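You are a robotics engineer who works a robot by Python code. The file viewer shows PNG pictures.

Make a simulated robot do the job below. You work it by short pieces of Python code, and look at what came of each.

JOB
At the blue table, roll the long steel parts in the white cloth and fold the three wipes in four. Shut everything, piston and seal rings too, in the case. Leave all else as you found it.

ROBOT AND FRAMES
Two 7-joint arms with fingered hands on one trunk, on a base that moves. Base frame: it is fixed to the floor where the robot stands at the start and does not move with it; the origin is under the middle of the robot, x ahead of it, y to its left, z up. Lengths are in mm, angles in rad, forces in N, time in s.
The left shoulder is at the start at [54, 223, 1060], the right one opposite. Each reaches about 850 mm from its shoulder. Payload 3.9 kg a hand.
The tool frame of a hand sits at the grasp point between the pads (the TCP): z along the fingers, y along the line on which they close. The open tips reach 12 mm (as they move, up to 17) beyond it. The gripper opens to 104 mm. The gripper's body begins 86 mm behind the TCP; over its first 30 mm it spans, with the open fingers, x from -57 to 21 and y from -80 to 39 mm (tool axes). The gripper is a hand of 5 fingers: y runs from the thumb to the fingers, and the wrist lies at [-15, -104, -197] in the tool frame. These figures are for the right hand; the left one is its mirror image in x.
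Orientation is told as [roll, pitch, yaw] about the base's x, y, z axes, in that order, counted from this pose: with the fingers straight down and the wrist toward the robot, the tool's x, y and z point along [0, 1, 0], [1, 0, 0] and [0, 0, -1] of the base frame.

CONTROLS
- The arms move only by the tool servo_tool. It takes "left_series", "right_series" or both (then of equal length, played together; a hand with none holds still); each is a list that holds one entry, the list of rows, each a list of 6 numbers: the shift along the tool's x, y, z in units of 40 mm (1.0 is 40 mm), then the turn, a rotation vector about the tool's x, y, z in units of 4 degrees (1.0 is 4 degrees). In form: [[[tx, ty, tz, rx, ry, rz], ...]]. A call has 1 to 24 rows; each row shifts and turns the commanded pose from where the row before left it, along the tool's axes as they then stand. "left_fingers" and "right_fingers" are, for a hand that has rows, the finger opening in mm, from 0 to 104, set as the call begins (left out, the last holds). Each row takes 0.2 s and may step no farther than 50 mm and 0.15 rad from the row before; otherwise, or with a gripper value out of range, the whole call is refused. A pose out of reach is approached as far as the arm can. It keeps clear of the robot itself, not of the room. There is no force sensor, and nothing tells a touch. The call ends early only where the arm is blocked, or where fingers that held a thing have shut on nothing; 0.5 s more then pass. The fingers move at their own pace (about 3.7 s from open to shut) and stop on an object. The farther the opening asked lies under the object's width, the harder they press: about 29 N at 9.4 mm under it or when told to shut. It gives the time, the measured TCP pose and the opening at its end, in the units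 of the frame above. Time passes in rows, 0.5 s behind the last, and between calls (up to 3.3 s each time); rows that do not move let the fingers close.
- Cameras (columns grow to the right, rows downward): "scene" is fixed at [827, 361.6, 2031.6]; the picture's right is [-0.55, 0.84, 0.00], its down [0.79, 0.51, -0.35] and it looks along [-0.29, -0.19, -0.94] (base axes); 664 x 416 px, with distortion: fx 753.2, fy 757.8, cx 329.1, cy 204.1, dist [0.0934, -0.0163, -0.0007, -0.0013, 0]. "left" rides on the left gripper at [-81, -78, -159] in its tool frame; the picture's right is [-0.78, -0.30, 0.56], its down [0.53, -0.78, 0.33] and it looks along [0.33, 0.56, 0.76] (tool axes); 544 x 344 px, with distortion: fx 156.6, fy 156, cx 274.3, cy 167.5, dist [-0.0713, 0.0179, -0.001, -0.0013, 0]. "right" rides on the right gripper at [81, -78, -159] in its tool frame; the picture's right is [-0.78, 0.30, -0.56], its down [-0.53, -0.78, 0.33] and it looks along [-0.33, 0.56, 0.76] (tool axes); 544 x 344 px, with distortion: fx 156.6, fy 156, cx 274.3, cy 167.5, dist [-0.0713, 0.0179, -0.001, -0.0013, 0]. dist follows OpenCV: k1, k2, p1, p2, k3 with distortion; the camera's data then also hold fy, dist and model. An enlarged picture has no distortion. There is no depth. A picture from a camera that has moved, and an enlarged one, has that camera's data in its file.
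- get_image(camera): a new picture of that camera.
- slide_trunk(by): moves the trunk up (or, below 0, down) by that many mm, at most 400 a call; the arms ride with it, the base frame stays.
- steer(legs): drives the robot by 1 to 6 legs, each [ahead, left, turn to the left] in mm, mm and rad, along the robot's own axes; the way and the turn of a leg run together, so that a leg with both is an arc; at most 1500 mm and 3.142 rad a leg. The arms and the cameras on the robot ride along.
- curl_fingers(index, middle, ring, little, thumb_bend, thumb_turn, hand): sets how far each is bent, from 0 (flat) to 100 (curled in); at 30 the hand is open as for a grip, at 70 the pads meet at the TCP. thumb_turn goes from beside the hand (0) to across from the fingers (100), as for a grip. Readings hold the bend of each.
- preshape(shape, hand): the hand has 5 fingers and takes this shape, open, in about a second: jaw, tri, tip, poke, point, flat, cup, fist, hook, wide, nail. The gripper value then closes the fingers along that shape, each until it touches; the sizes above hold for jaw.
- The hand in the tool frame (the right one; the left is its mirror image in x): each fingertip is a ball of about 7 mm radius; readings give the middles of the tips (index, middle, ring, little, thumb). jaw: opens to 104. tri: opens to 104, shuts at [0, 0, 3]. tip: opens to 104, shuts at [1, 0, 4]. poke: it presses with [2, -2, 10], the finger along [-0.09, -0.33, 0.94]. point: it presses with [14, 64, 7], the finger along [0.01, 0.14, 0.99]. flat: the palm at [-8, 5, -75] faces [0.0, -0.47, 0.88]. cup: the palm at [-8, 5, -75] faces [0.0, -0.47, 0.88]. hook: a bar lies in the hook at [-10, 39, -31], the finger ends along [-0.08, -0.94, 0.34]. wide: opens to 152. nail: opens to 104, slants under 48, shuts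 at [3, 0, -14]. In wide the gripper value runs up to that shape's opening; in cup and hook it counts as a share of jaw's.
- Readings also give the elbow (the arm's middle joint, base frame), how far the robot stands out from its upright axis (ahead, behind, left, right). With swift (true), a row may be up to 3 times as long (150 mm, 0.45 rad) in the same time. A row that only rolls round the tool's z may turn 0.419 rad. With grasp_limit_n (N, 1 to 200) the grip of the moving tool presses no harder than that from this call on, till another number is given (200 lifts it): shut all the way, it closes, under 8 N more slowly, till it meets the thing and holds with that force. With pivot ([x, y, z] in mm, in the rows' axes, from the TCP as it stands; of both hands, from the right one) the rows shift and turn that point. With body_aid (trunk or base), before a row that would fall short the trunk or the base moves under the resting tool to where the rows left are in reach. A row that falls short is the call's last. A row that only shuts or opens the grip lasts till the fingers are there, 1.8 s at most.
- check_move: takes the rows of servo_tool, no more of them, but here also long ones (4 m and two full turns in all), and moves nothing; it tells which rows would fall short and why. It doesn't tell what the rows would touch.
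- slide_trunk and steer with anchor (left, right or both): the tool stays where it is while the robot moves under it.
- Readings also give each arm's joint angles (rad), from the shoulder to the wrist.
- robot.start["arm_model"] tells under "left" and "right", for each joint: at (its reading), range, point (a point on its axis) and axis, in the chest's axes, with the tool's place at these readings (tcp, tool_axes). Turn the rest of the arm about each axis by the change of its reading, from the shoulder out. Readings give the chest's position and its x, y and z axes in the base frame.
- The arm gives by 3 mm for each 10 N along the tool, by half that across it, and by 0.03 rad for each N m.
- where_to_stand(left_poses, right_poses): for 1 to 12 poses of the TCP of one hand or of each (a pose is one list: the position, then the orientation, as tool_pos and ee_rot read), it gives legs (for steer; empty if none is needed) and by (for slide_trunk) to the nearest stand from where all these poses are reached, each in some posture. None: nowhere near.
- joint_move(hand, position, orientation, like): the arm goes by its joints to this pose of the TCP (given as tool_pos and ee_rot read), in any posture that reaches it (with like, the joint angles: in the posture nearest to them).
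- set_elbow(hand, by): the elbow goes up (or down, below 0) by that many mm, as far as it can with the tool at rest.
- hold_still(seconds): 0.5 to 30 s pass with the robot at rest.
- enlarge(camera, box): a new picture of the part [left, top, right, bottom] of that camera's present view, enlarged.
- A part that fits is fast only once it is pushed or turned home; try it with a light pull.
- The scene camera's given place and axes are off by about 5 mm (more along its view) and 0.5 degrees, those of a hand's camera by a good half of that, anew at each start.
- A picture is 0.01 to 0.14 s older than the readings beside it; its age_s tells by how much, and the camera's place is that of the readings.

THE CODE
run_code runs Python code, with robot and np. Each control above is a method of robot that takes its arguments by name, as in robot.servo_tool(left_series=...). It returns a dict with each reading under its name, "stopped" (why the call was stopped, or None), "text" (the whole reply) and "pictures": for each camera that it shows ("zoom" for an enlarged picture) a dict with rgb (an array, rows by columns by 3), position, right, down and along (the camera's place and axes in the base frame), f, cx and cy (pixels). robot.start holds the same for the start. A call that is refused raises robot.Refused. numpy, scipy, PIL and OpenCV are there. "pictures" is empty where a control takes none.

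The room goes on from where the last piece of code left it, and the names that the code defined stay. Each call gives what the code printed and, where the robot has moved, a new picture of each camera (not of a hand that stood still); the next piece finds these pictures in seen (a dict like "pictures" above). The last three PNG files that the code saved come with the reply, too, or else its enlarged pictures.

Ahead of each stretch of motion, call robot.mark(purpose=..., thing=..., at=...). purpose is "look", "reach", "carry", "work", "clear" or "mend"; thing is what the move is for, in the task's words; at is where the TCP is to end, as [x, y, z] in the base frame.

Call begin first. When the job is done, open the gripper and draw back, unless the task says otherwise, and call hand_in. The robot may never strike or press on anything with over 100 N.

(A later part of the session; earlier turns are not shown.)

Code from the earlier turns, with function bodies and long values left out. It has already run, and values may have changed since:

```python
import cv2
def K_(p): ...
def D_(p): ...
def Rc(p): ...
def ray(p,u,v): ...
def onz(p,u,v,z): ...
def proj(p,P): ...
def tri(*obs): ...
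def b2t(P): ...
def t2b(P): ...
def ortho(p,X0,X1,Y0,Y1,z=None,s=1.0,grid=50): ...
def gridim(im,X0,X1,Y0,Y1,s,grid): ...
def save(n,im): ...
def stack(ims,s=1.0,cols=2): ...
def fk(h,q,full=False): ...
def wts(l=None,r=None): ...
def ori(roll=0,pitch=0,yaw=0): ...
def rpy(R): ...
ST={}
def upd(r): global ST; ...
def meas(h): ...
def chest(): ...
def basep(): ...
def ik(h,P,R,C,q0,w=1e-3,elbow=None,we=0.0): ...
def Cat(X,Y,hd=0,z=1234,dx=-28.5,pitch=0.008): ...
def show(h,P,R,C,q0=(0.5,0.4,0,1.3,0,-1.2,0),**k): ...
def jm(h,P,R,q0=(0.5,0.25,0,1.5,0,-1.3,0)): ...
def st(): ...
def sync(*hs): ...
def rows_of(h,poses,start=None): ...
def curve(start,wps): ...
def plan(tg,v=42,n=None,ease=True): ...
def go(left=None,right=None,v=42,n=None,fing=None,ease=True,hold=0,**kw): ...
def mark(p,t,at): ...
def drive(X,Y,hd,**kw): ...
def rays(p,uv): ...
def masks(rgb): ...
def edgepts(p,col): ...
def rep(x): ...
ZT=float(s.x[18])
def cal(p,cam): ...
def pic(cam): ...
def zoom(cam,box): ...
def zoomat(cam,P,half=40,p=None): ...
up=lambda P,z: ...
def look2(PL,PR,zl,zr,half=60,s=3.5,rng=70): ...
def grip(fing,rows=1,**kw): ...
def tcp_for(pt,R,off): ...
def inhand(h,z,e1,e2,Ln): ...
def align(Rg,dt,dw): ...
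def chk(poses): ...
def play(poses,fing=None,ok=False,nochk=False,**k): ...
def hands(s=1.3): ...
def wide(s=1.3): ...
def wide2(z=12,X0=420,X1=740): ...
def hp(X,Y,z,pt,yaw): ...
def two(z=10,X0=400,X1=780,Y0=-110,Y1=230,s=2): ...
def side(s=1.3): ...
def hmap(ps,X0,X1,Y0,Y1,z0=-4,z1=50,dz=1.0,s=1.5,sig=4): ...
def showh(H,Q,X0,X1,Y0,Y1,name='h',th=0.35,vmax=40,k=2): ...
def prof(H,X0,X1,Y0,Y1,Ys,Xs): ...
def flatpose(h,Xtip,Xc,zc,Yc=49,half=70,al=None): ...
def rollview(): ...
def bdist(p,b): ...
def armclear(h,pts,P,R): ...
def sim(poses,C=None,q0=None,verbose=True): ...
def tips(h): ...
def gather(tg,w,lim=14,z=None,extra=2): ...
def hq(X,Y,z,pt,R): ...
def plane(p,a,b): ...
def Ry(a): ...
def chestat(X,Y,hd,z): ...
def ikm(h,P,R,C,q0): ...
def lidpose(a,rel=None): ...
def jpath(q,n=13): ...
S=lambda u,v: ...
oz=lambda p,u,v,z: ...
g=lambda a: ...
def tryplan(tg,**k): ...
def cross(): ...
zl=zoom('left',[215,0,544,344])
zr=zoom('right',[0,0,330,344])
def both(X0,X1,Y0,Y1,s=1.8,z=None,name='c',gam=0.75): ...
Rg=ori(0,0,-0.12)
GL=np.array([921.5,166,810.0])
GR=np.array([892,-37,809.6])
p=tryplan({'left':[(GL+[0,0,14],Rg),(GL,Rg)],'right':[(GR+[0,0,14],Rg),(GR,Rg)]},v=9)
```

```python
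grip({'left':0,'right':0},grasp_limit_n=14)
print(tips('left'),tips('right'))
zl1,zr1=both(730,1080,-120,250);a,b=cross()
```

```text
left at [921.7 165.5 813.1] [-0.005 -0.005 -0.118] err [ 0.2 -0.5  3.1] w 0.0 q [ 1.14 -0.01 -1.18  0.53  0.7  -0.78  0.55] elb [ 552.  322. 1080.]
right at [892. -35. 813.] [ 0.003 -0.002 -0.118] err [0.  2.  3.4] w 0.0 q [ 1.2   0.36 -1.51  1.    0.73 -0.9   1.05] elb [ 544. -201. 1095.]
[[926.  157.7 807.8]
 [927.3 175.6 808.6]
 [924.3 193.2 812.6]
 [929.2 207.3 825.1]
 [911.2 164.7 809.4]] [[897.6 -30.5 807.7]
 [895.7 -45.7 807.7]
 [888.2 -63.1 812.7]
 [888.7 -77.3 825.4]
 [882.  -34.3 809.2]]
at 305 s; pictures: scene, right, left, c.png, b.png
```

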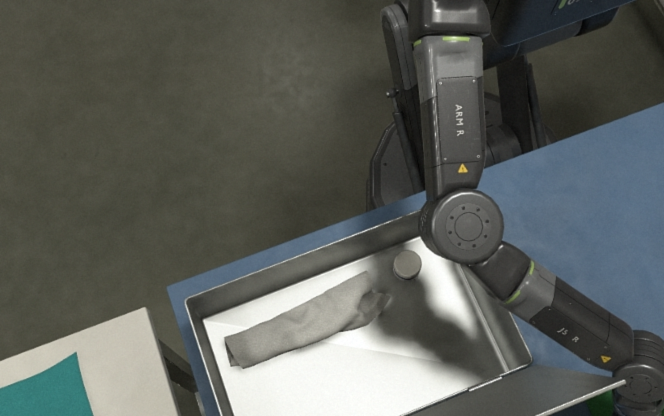

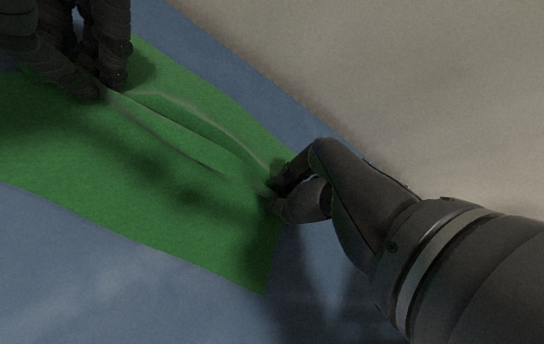

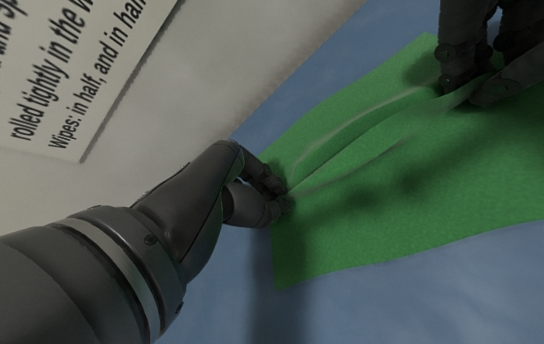

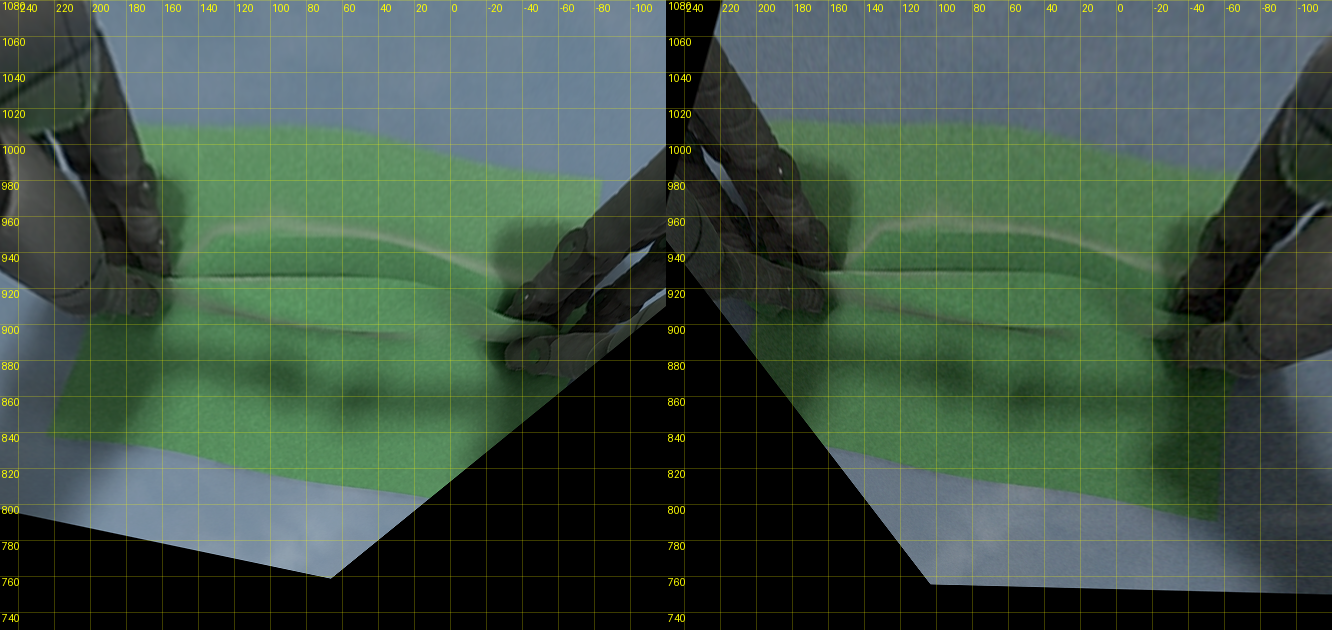

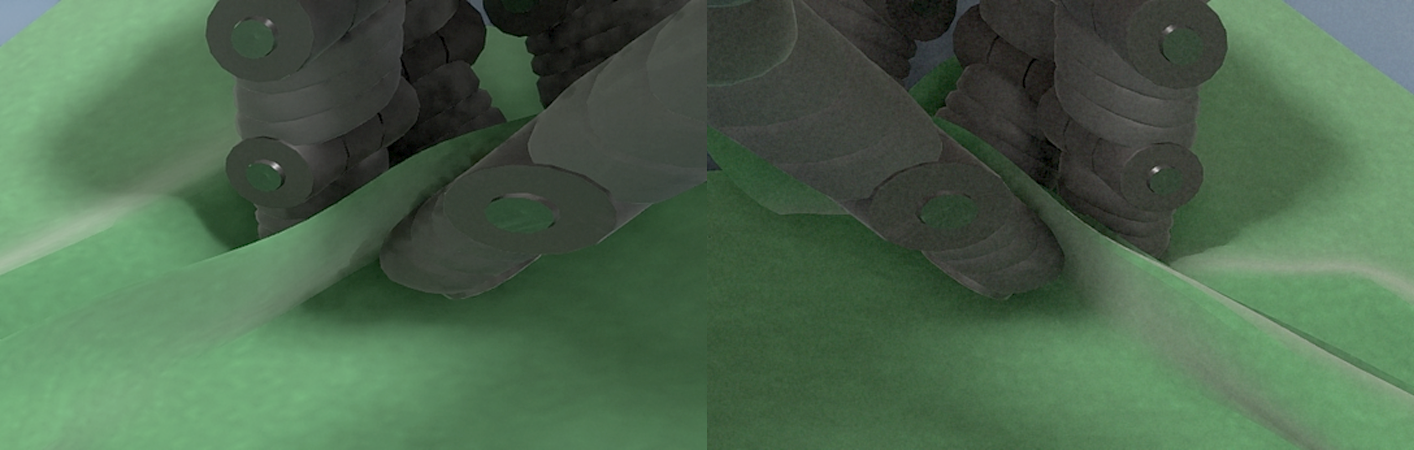

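```python
SP=float(np.linalg.norm((GL-GR)[:2]))
def pair(C,yaw,pt=0,sp=None):
    sp=SP if sp is None else sp;u=np.array([-np.sin(yaw),np.cos(yaw),0]);R=ori(0,pt,yaw)
    return (np.array(C,float)+u*sp/2,R),(np.array(C,float)-u*sp/2,R)
def gopair(L,**k):
    ps=[pair(*w) for w in L];return dict(left=[p[0] for p in ps],right=[p[1] for p in ps])
C0=(GL+GR)/2;y0=np.arctan2(-(GL-GR)[0],(GL-GR)[1]);print(C0,y0,SP)
tg=gopair([(C0+[0,0,45],-0.135),(C0+[-6,3,105],-0.11),(C0+[-35,22,152],-0.04,-0.05)])
p=tryplan(tg,v=26)
mark('work','green wipe',[620,10,815])
play(p)
a,b=cross()
```

```text
[906.75  64.5  809.8 ] -0.14431001096903526 205.1322743987401
left q [ 1.22  0.31 -1.15  1.28  0.63 -1.27  0.85] elb [ 552.  422. 1109.] ikerr 0.0 {'table': 83}
right q [ 1.4   0.51 -1.46  1.39  0.81 -1.17  1.05] elb [ 546. -248. 1159.] ikerr 0.0 {'table': 83, 'lid': 1, 'caseL': 69, 'caseF': 70}
ok 8
left at [875.7 189.9 960.1] [-0.004 -0.049 -0.036] err [-0.2  0.9 -1.7] w 0.0 q [ 1.23  0.32 -1.15  1.3   0.64 -1.28  0.86] elb [ 552.  426. 1108.]
right at [867.6 -15.8 960.7] [-0.005 -0.051 -0.037] err [-0.1  0.1 -1.1] w 0.0 q [ 1.41  0.52 -1.47  1.41  0.82 -1.17  1.06] elb [ 545. -248. 1162.]
at 308 s; pictures: scene, right, left, b.png
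```

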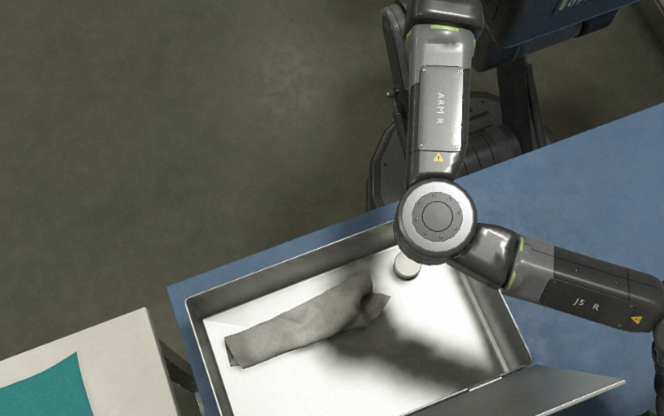

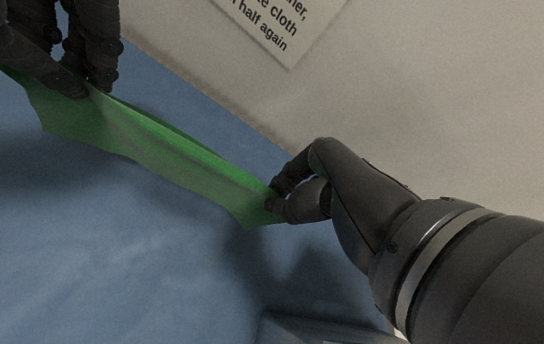

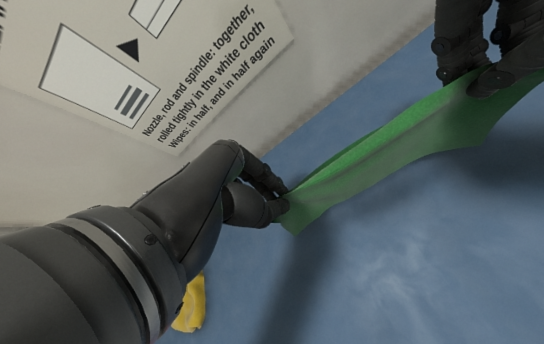

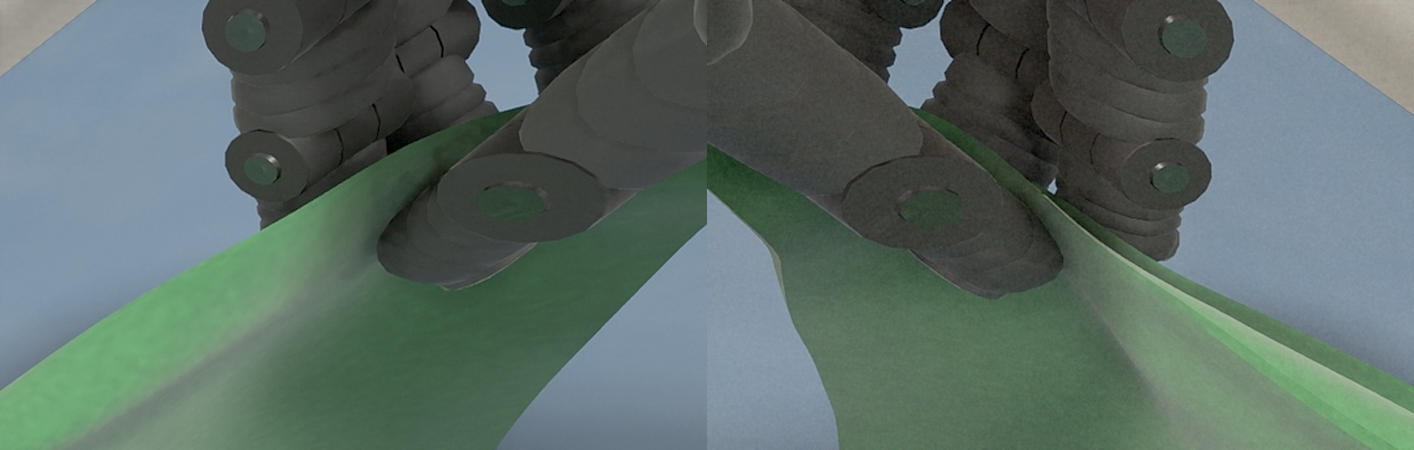

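```python
pl,pr=pic('left'),pic('right')
def T3(*o):
    X,e=tri(*o);return b2t(X).round(1),e
print(T3((pl,295,236),(pr,43,131)),T3((pl,484,145),(pr,248,230)))
zl=zoom('left',[260,50,544,250]);zr=zoom('right',[0,50,290,250])
save('a',stack([zl['rgb'],zr['rgb']],1.3,2))
zs=zoom('scene',[560,280,664,416]);save('b',zs['rgb'])
```

```text
(array([848.7, 232. , 862.5]), [0.4, 0.4]) (array([843.1, -47.8, 841. ]), [3.5, 3.5])
at 312 s; pictures: a.png, b.png
```

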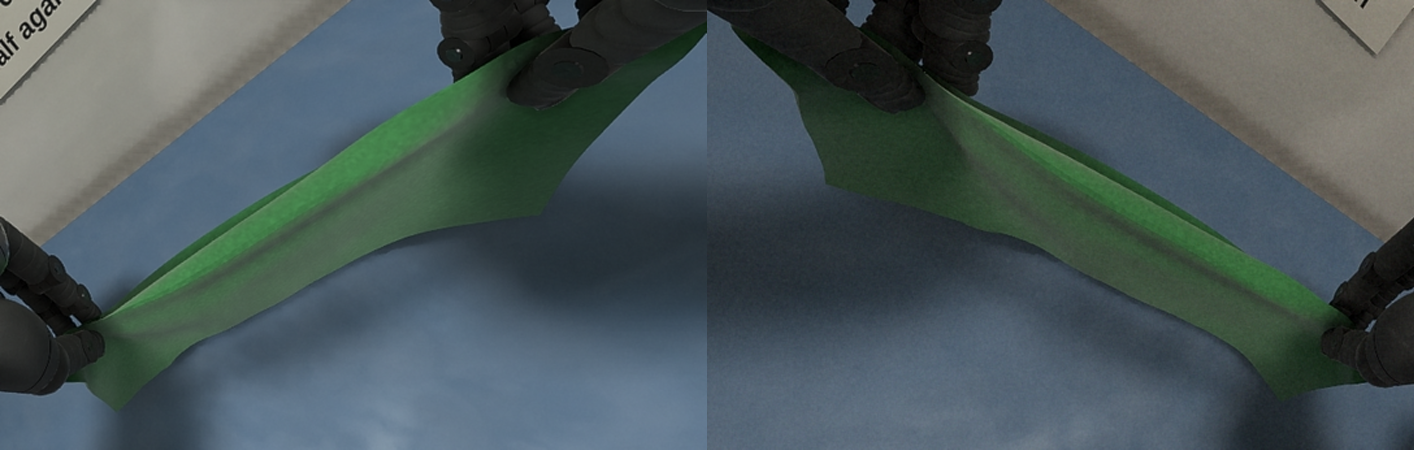

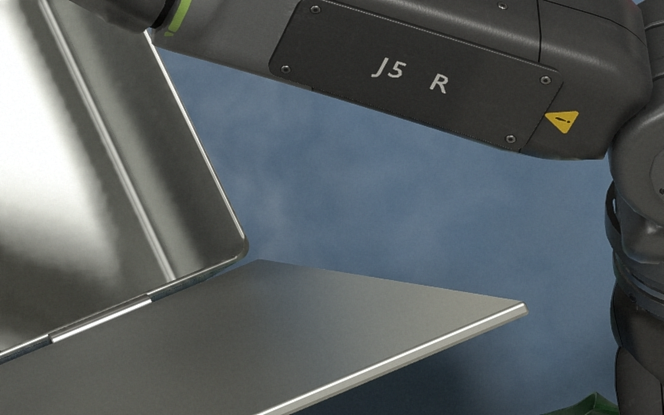

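```python
tg=gopair([([848,97,940],-0.01,-0.25),([790,106,906],0,-0.38),([705,110,862],0,-0.47),([640,110,830],0,-0.5),([605,110,817],0,-0.5)])
p=tryplan(tg,v=26)
play(p)
print(tips('left'),tips('right'))
zl,zr=both(560,800,-60,290,s=1.9)
z=zoom('scene',[520,170,664,360]);save('a',ortho(z,560,800,-60,290,s=2.5,grid=20))
```

```text
left q [ 0.49  0.67 -1.5   2.14 -0.63 -1.46  1.58] elb [379. 526. 974.] ikerr 0.0 {'table': 52}
right q [ 0.77  0.69 -1.81  2.16 -0.54 -1.57  1.79] elb [ 434. -301. 1015.] ikerr 0.0 {'case': -2, 'table': 52, 'lid': 25, 'caseL': -2}
ok 15
left at [602.6 212.2 817.2] [-0.007 -0.496  0.006] err [-2.4 -0.4  0.2] w 0.0 q [ 0.51  0.66 -1.52  2.14 -0.62 -1.47  1.59] elb [381. 527. 975.]
right at [604.7   8.2 817.3] [-0.004 -0.494  0.006] err [-0.3  0.8  0.3] w 0.0 q [ 0.78  0.7  -1.81  2.16 -0.52 -1.56  1.79] elb [ 433. -299. 1020.]
[[610.3 205.3 815.3]
 [609.  223.2 815.6]
 [602.1 240.  816.3]
 [598.9 254.5 828.9]
 [596.7 209.9 808.4]] [[611.6  11.4 815.6]
 [611.6  -2.  815. ]
 [604.5 -20.1 817. ]
 [600.4 -34.1 829.3]
 [598.6   7.3 809.5]]
at 319 s; pictures: scene, right, left, c.png, a.png
```

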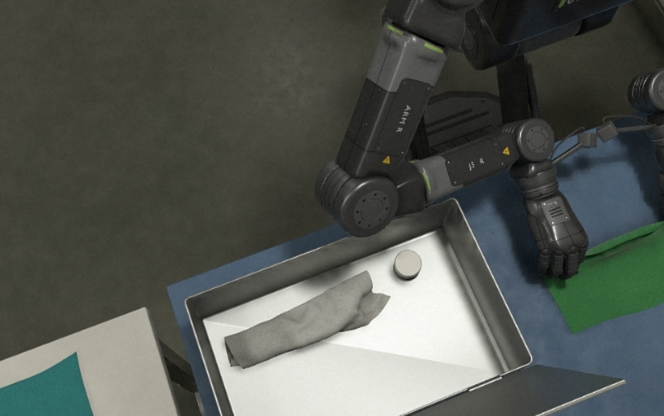

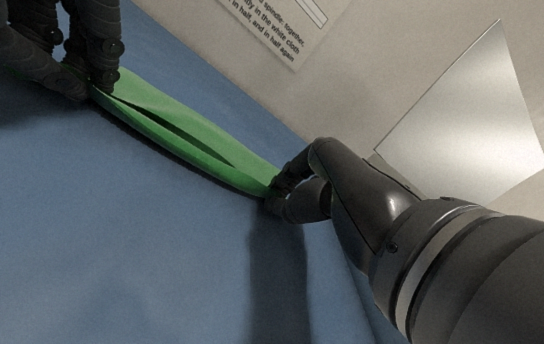

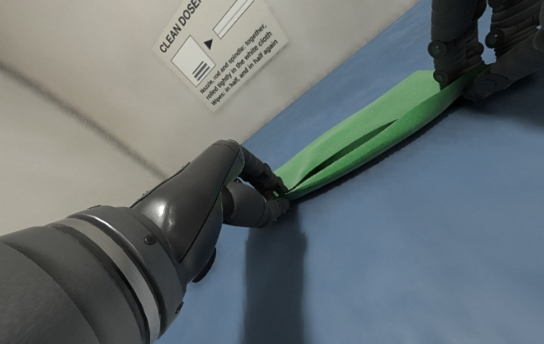

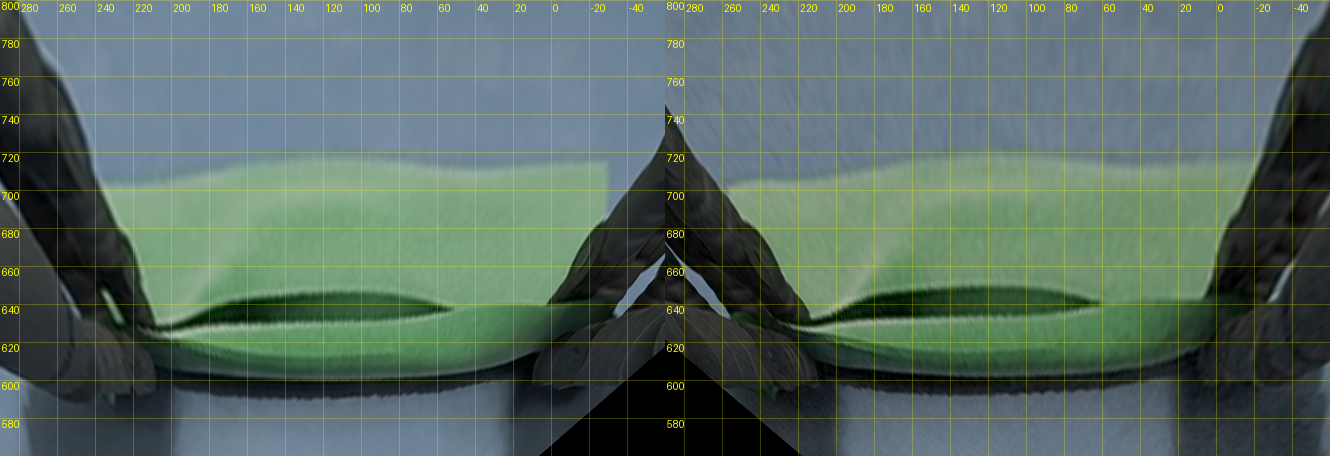

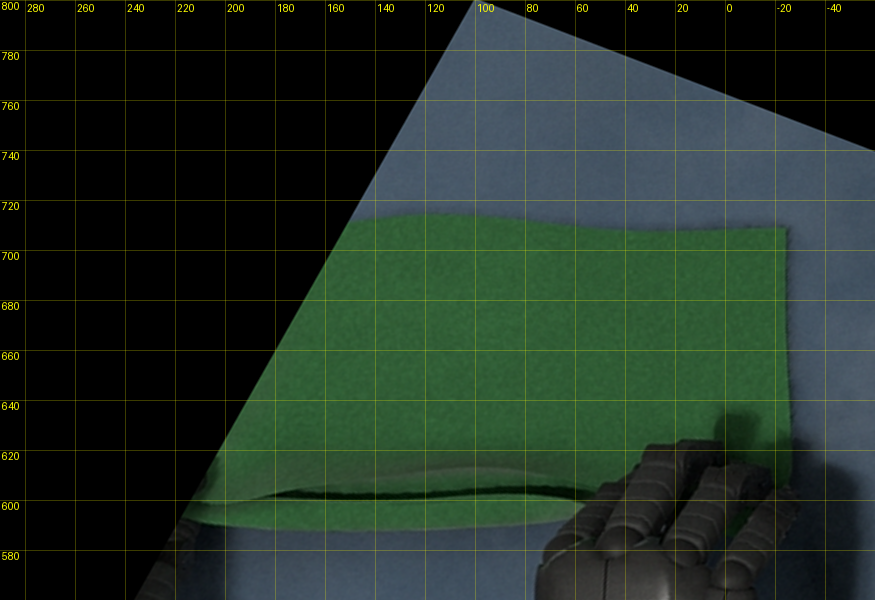

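```python
def tryplan(tg,minc=5,**k):
    p=plan(tg,**k) if not isinstance(list(tg.values())[0],np.ndarray) else tg
    return vet(p,minc)
def vet(p,minc=5):
    C=chest()
    for h,ps in p.items():
        q=np.array(ST[h+'_joint angles'],float);worst={};em=0;q4=[]
        for P,R in ps:
            q,e,pts=ik(h,P,R,C,q,w=2e-3);em=max(em,e);q4.append(q[3])
            for k,v in armclear(h,pts,np.array(P,float),R).items(): worst[k]=min(worst.get(k,999),v)
        print(h,'q',q.round(2),'q4',round(min(q4),2),round(max(q4),2),'elb',pts[3].round(),'ikerr',round(em,1),{k:v for k,v in worst.items() if v<70})
        if min(worst.values())<minc: raise RuntimeError('tight')
    chk(p);return p
L=[([601,110,817],0,-0.44),([597,110,817],0,-0.37),([593,110,817],0,-0.3),([588,110,817],0,-0.24),([580,110,817],0,-0.2),([570,110,816.5],0,-0.18),([559,110,816.5],0,-0.16),([549,110,818],0,-0.14),([542,110,828],0,-0.12),([540,110,850],0,-0.08),([540,110,868],0,-0.05)]
p=gopair(L);vet(p,-10)
mark('clear','green wipe',p['right'][-1][0])
play(p,fing={'left':26,'right':26})
zl,zr=both(540,780,-60,290,s=1.9)
z=zoom('scene',[520,170,664,360]);save('a',ortho(z,540,780,-60,290,s=2.5,grid=20))
```

```text
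left q [ 0.62  0.65 -1.33  2.43  0.06 -1.77  1.39] q4 2.16 2.43 elb [410. 523. 993.] ikerr 0.0 {'table': 56}
right q [ 0.9   0.73 -1.61  2.45  0.17 -1.72  1.63] q4 2.18 2.45 elb [ 453. -309. 1050.] ikerr 0.0 {'case': 4, 'table': 56, 'caseL': 4}
left at [540.1 211.2 866.9] [ 0.    -0.047  0.004] err [ 0.1 -1.4 -1.1] w 25.1 q [ 0.61  0.63 -1.32  2.43  0.05 -1.79  1.38] elb [411. 520. 988.]
right at [540.6   7.4 867.5] [-0.    -0.049  0.001] err [ 0.6 -0.1 -0.5] w 24.8 q [ 0.9   0.74 -1.61  2.45  0.17 -1.71  1.63] elb [ 452. -309. 1051.]
at 323 s; pictures: scene, right, left, c.png, a.png
```

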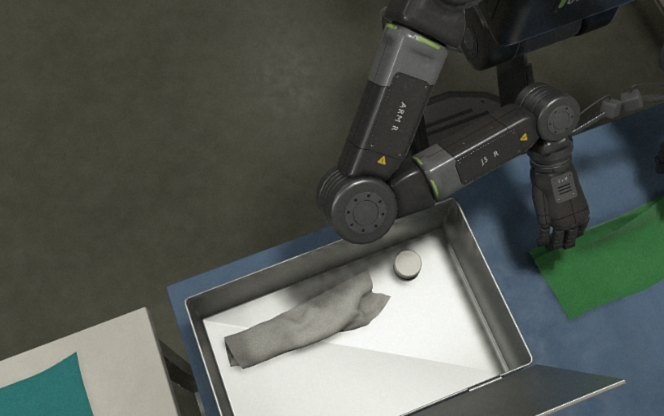

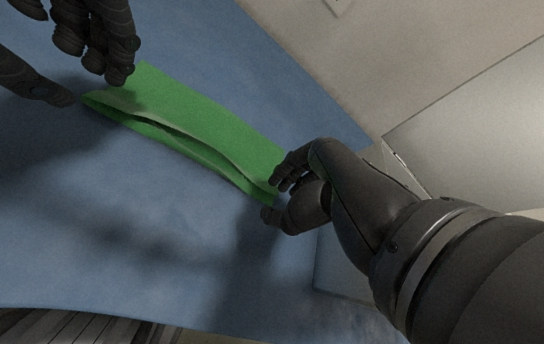

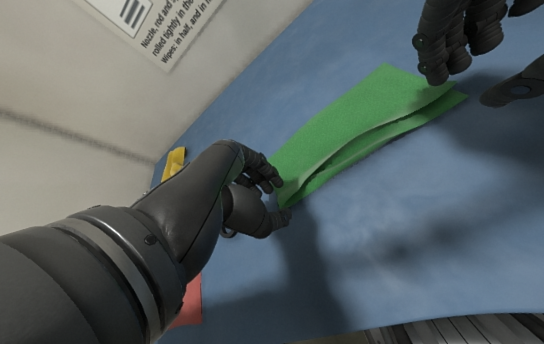

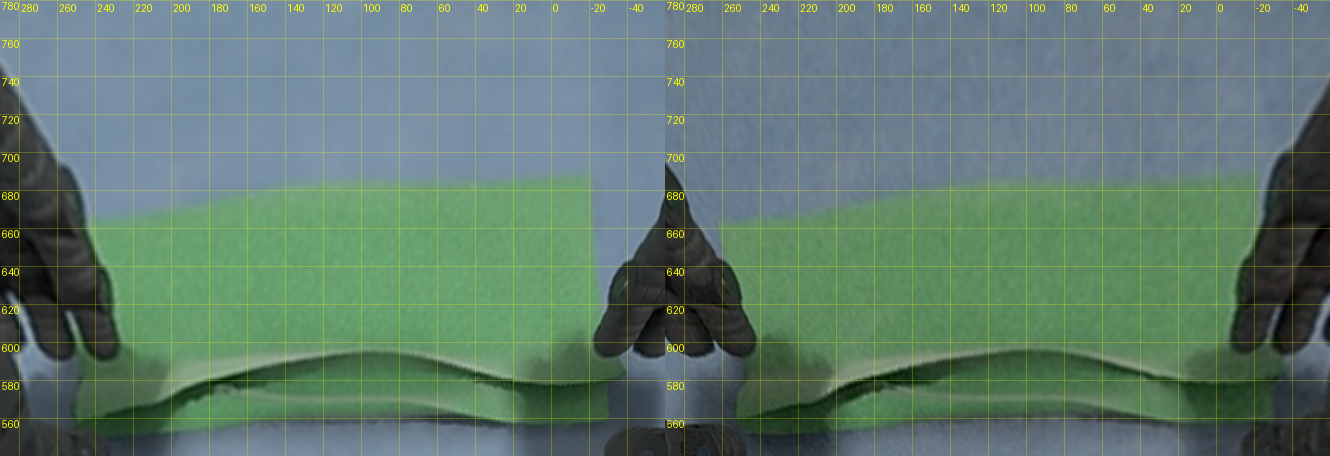

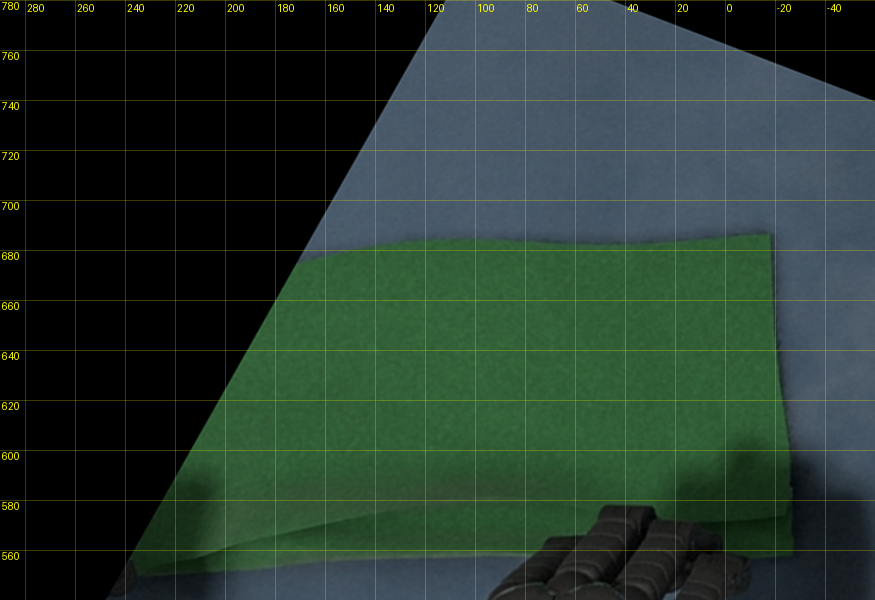

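```python
zl=zoom('left',[265,50,485,220]);zr=zoom('right',[70,50,290,220]);zs=zoom('scene',[520,185,664,330])
Gm=lambda a,g=0.7:(255*(a/255.)**g).astype(np.uint8)
save('a',stack([Gm(zl['rgb']),Gm(zr['rgb'])],1.4,2))
zl2=zoom('left',[400,60,480,125]);zr2=zoom('right',[72,60,152,125])
save('b',stack([Gm(zl2['rgb']),Gm(zr2['rgb'])],1.3,2))
G=lambda p,g=0.7:dict(p,rgb=Gm(p['rgb'],g))
save('c',np.vstack([ortho(G(p),535,625,-40,270,z=ZT+10,s=3.6,grid=20) for p in (zl,zr,zs)]))
```

```text
at 323 s; pictures: a.png, b.png, c.png
```

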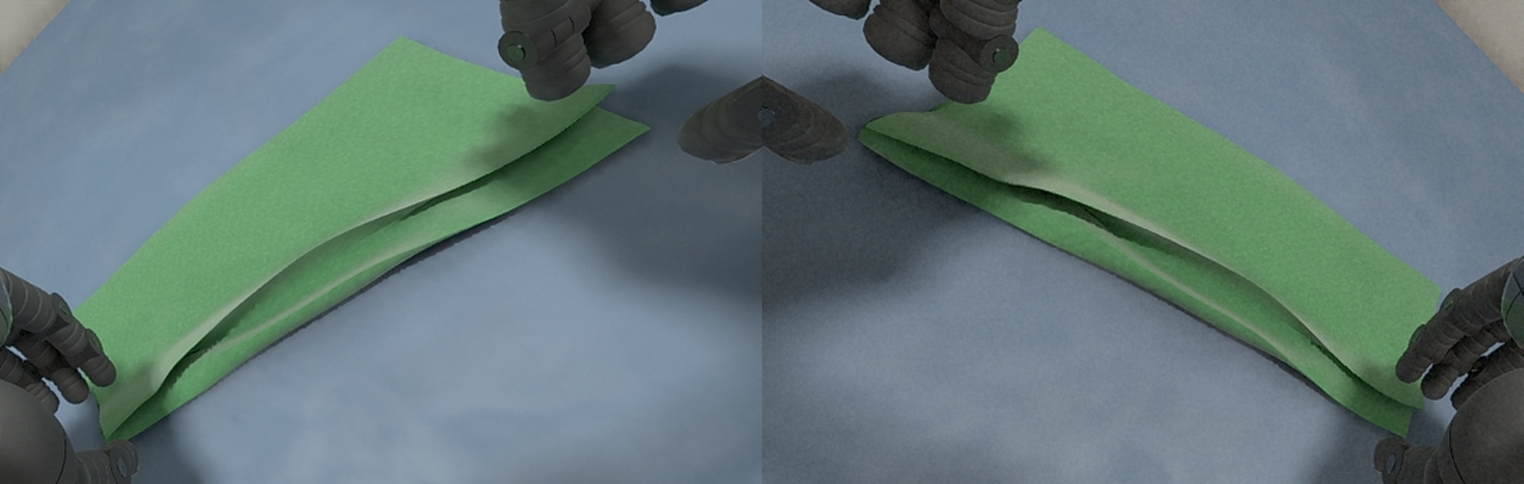

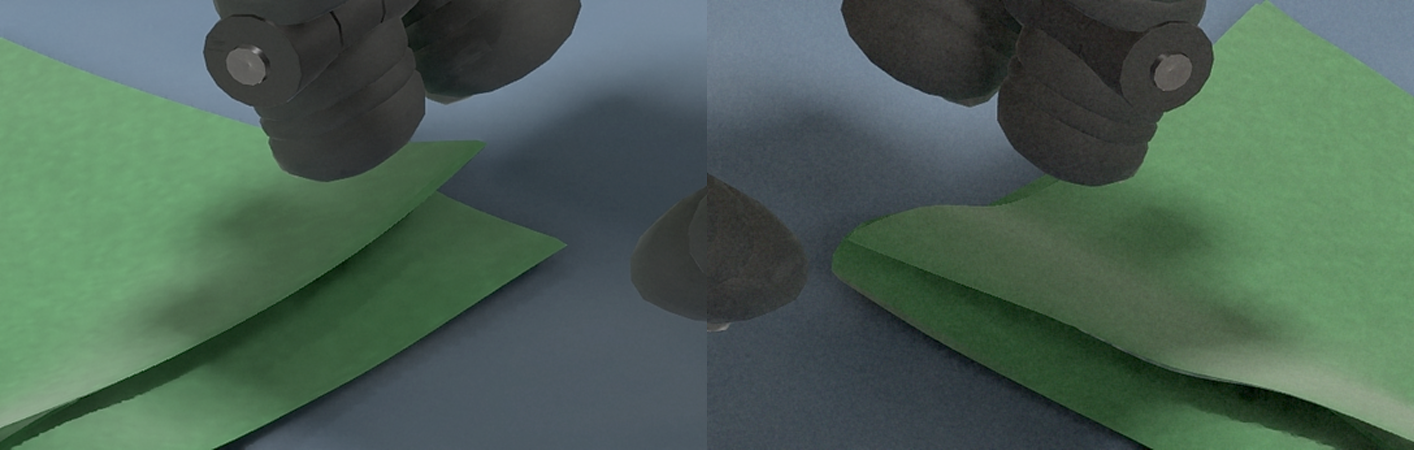

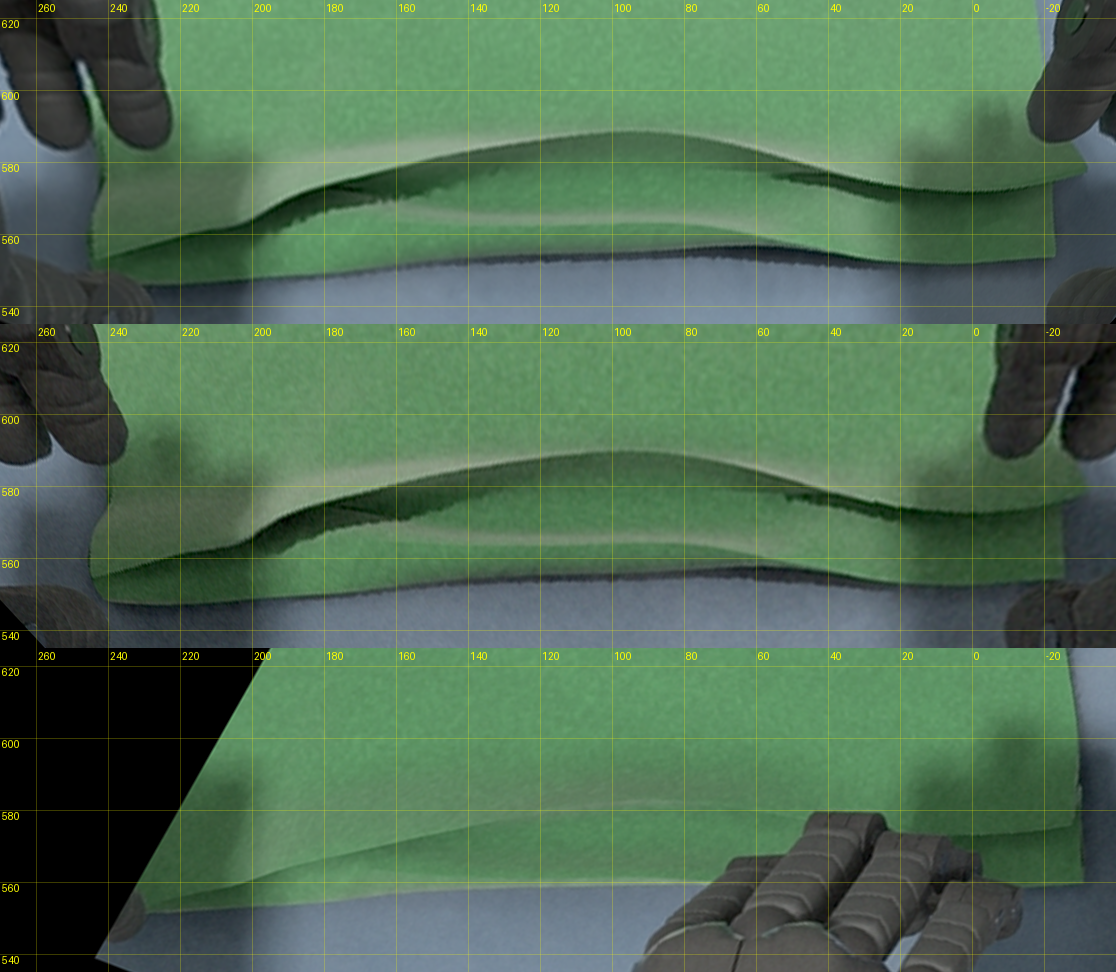

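```python
Rg=ori(0,0,0.09)
GR=np.array([654.5,14,811.0]);GL=np.array([637,218,811.3])
p=tryplan({'left':[(GL+[-35,-2,45],Rg),(GL+[0,0,16],Rg)],'right':[(GR+[-40,-2,45],Rg),(GR+[0,0,16],Rg)]},v=30)
mark('mend','green wipe',GR)
play(p,fing={'left':36,'right':36})
print(tips('left'),tips('right'))
zl,zr=both(540,720,-60,290,s=1.9,z=ZT+2)
```

```text
left q [ 0.68  0.6  -1.21  2.07  0.2  -1.56  1.33] q4 2.07 2.39 elb [431. 508. 997.] ikerr 0.0 {}
right q [ 1.    0.69 -1.54  2.03  0.37 -1.31  1.4 ] q4 2.03 2.41 elb [ 474. -300. 1066.] ikerr 0.0 {'case': 37, 'caseL': 53}
left at [637.  216.4 825.5] [-0.002  0.005  0.095] err [-0.  -1.6 -1.8] w 33.8 q [ 0.68  0.58 -1.21  2.07  0.2  -1.57  1.33] elb [432. 507. 993.]
right at [655.2  14.4 826.2] [0.    0.002 0.09 ] err [ 0.7  0.4 -0.8] w 32.4 q [ 1.    0.7  -1.54  2.04  0.37 -1.31  1.39] elb [ 474. -300. 1066.]
[[662.  212.3 821.5]
 [660.6 230.1 821.9]
 [658.8 246.2 825. ]
 [659.2 261.1 837.5]
 [611.9 214.  822.4]] [[679.4  22.2 822.6]
 [680.4   5.1 822.3]
 [682.8 -10.6 826.5]
 [685.8 -24.8 838.1]
 [630.2  12.1 824.3]]
at 325 s; pictures: scene, right, left, c.png
```

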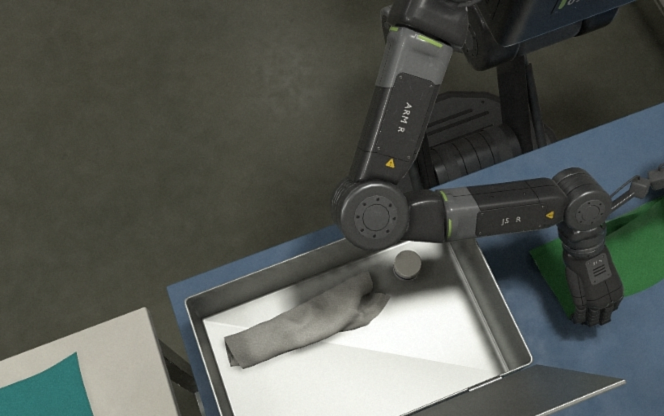

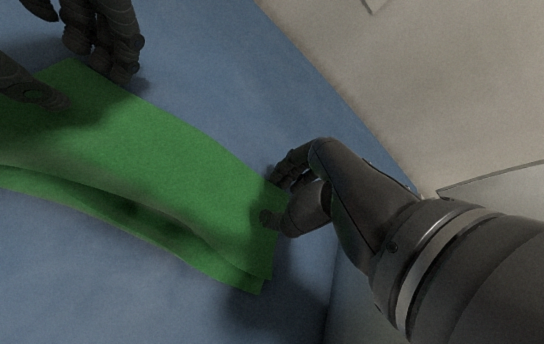

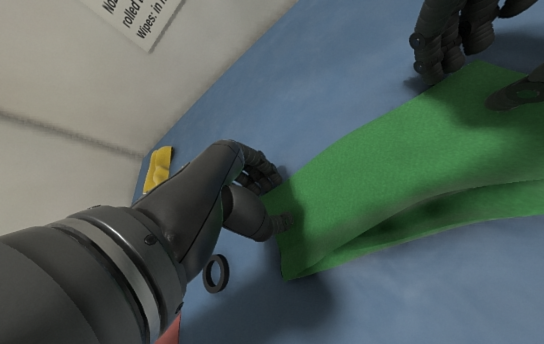

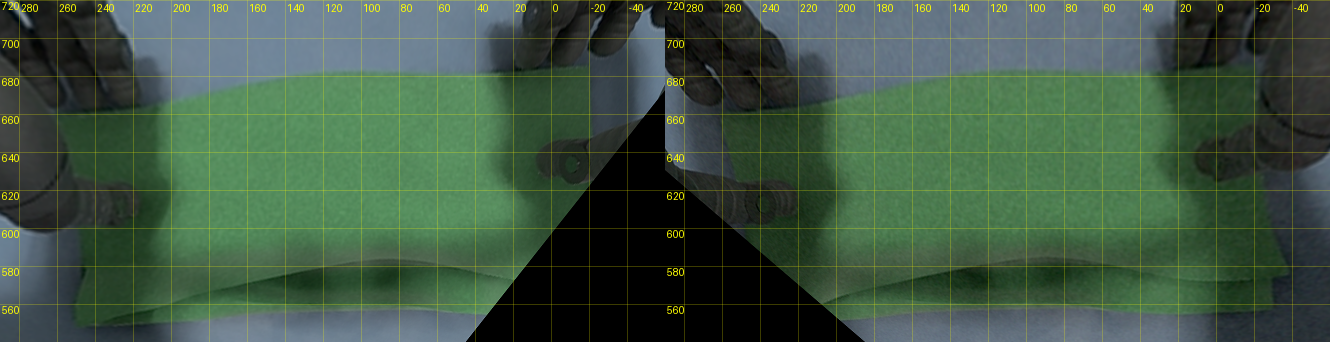

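```python
GR=np.array([650,14,811.0]);GL=np.array([631.5,219,811.6])
go(left=[(GL+[0,0,5],Rg),(GL,Rg)],right=[(GR+[0,0,5],Rg),(GR,Rg)],v=8)
print(tips('left'),tips('right'))
grip({'left':0,'right':0},grasp_limit_n=14)
print(tips('left'),tips('right'))
zl,zr=both(540,720,-60,290,s=1.9,z=ZT+2);a,b=cross()
```

```text
left at [631.6 217.7 813.2] [-0.003 -0.002  0.095] err [ 0.1 -1.3  1.6] w 34.0 q [ 0.65  0.59 -1.22  2.06  0.16 -1.54  1.34] elb [425. 509. 989.]
right at [650.1  14.4 813.3] [ 0.    -0.002  0.09 ] err [0.1 0.4 2.3] w 34.0 q [ 0.96  0.7  -1.55  2.02  0.33 -1.29  1.4 ] elb [ 469. -298. 1059.]
[[656.7 213.6 809.4]
 [655.9 231.5 810.1]
 [653.5 247.5 812.9]
 [653.7 262.4 825.3]
 [606.5 215.3 809.9]] [[674.3  22.2 809.7]
 [675.4   5.1 809.4]
 [677.8 -10.6 813.8]
 [680.8 -24.8 825.4]
 [624.6  11.9 810. ]]
left at [631.7 217.  814. ] [-0.003  0.     0.095] err [ 0.2 -2.   2.4] w 0.0 q [ 0.65  0.59 -1.22  2.06  0.17 -1.55  1.34] elb [425. 508. 989.]
right at [650.   14.2 813.9] [ 0.    -0.002  0.09 ] err [0.  0.2 2.9] w 0.0 q [ 0.96  0.7  -1.55  2.02  0.33 -1.3   1.4 ] elb [ 469. -299. 1059.]
[[637.1 212.  808.6]
 [636.1 229.4 810.7]
 [628.2 243.8 814. ]
 [629.6 260.2 826.4]
 [621.5 216.8 810. ]] [[653.2  22.8 808.9]
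 [656.7   2.7 809.9]
 [653.  -12.5 813.4]
 [655.9 -29.  826.2]
 [640.8  14.5 810. ]]
at 329 s; pictures: scene, right, left, c.png, b.png
```

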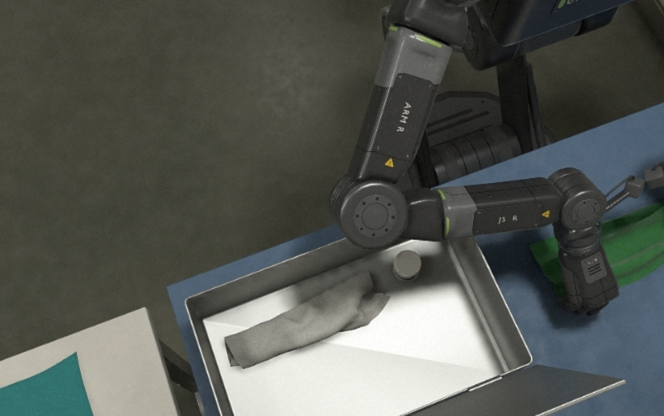

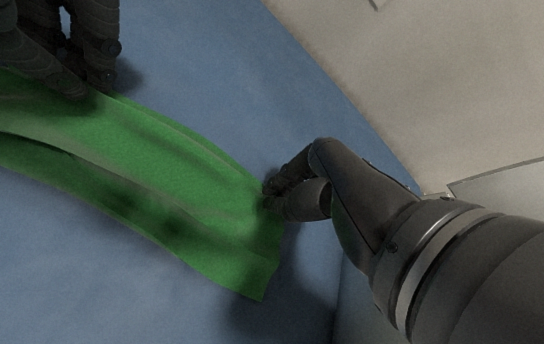

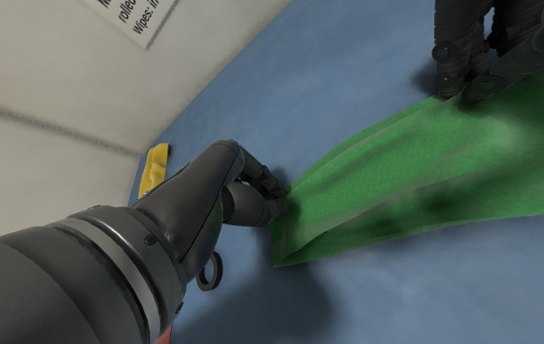

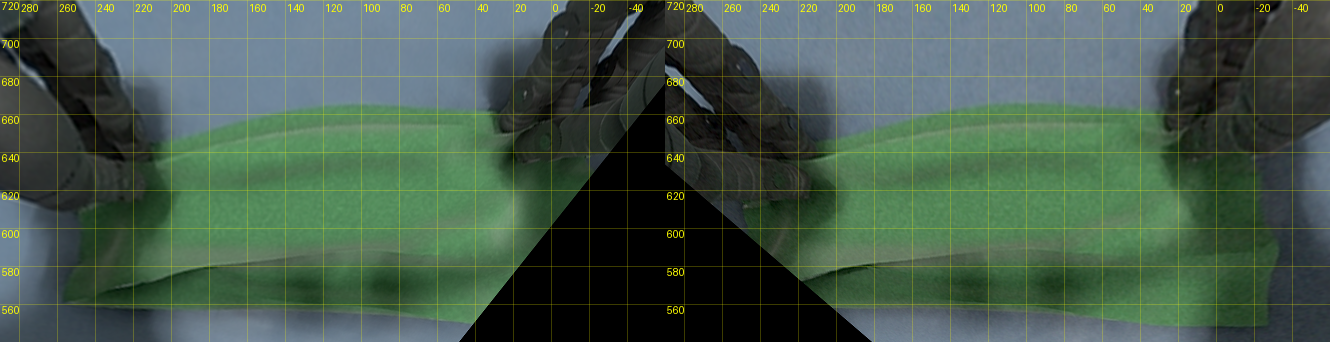

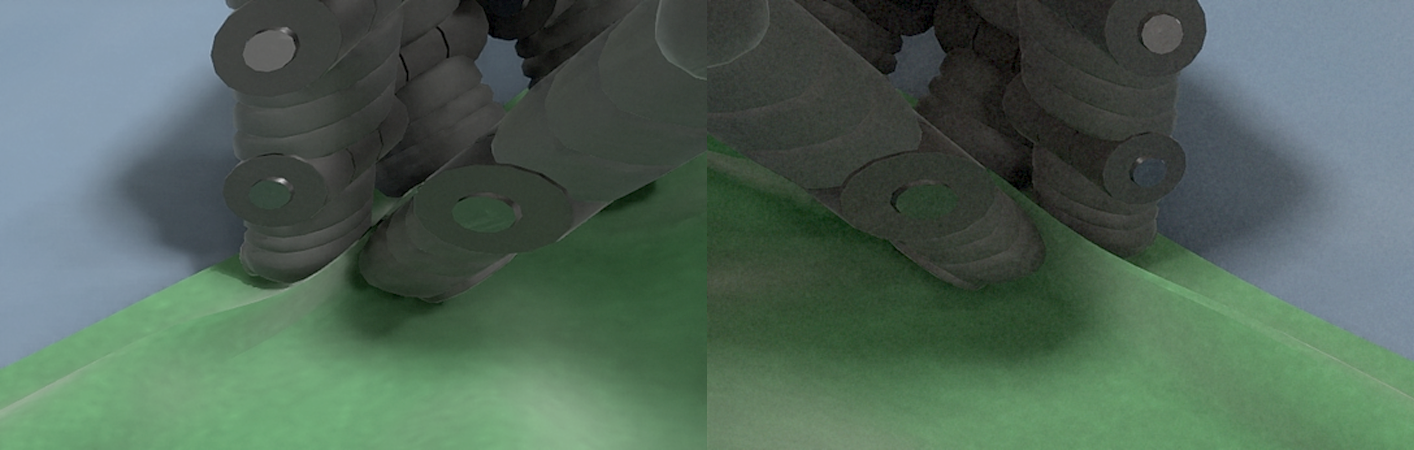

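```python
go(left=[(GL+[-3,0,34],Rg)],right=[(GR+[-3,0,34],Rg)],v=14)
zl,zr=both(530,720,-60,290,s=1.9,z=ZT+2);a,b=cross()
z=zoom('scene',[520,170,664,360]);save('a',Gm(z['rgb']))
```

```text
left at [628.5 218.3 845. ] [-0.002  0.005  0.095] err [-0.  -0.7 -0.6] w 0.0 q [ 0.7   0.6  -1.2   2.13  0.22 -1.63  1.33] elb [434. 511. 999.]
right at [646.4  14.1 844.8] [0.    0.002 0.09 ] err [-0.6  0.1 -0.2] w 0.0 q [ 1.02  0.71 -1.52  2.1   0.4  -1.36  1.4 ] elb [ 474. -303. 1073.]
at 331 s; pictures: scene, right, left, c.png, b.png, a.png
```

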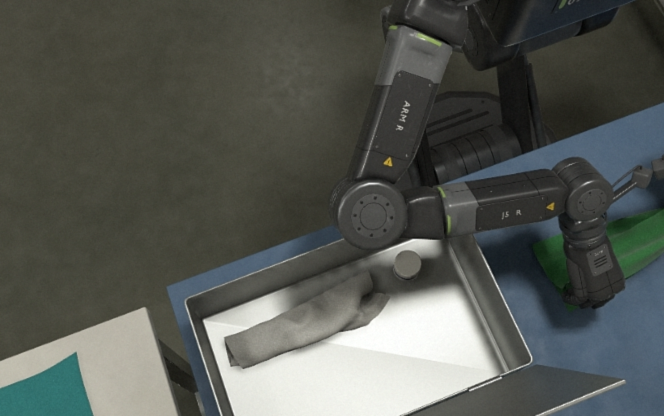

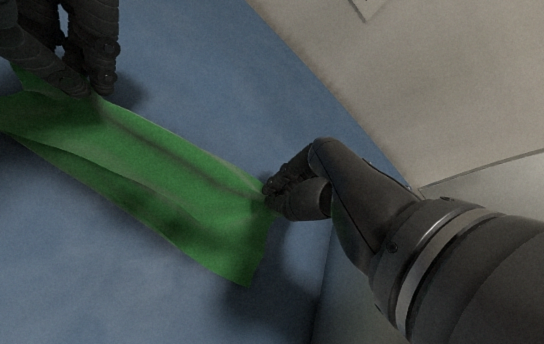

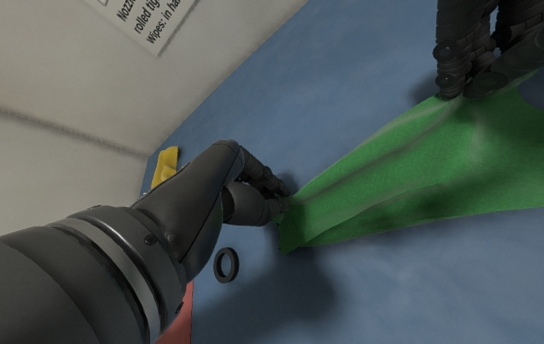

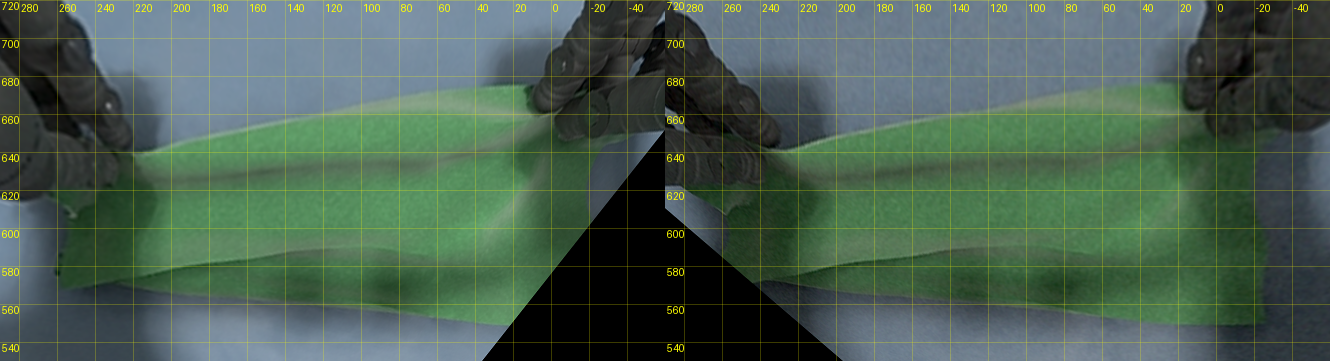

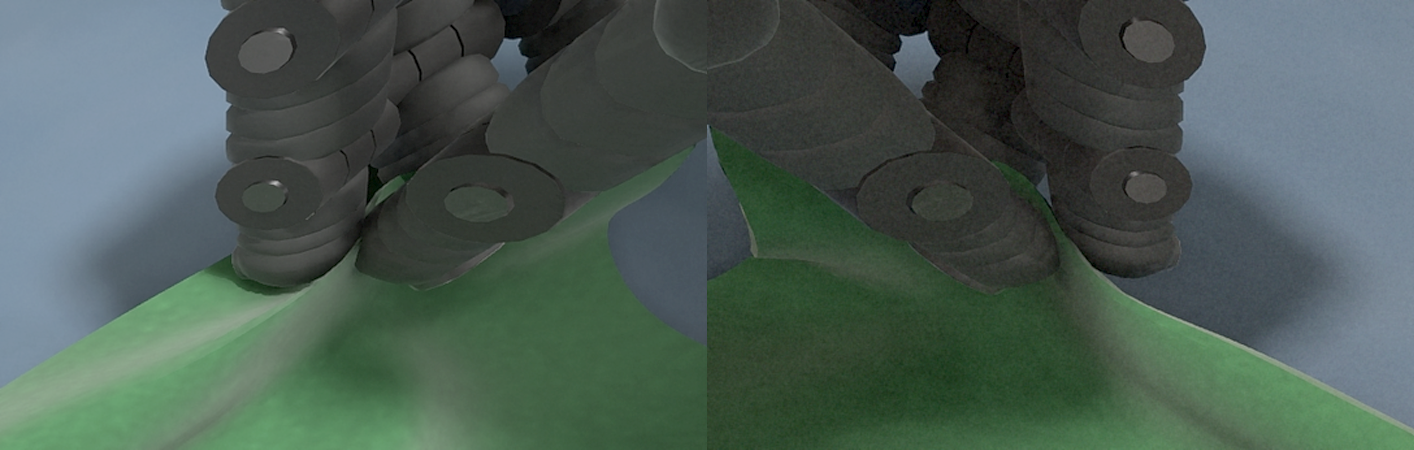

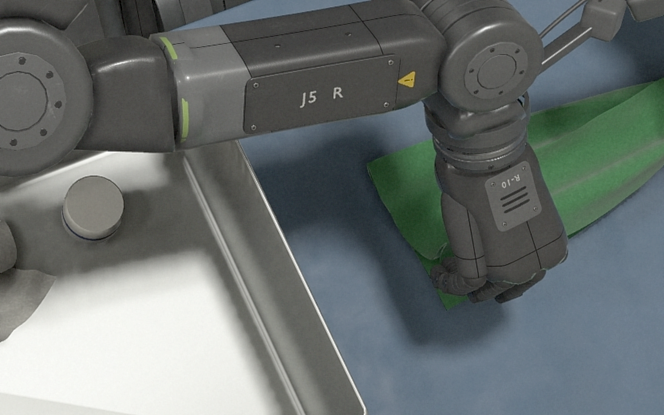

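```python
z=zoom('scene',[560,215,664,325]);zr=zoom('right',[0,50,140,170]);zl=zoom('left',[255,170,345,270])
save('a',cv2.resize(Gm(z['rgb'],.6),None,fx=1.6,fy=1.6,interpolation=cv2.INTER_CUBIC));save('b',stack([Gm(zl['rgb'],.55),Gm(zr['rgb'],.55)],1.4,2))
save('c',ortho(G(zoom('scene',[520,170,664,360])),530,720,-60,240,z=ZT+1,s=3,grid=20))
```

```text
at 331 s; pictures: a.png, b.png, c.png
```

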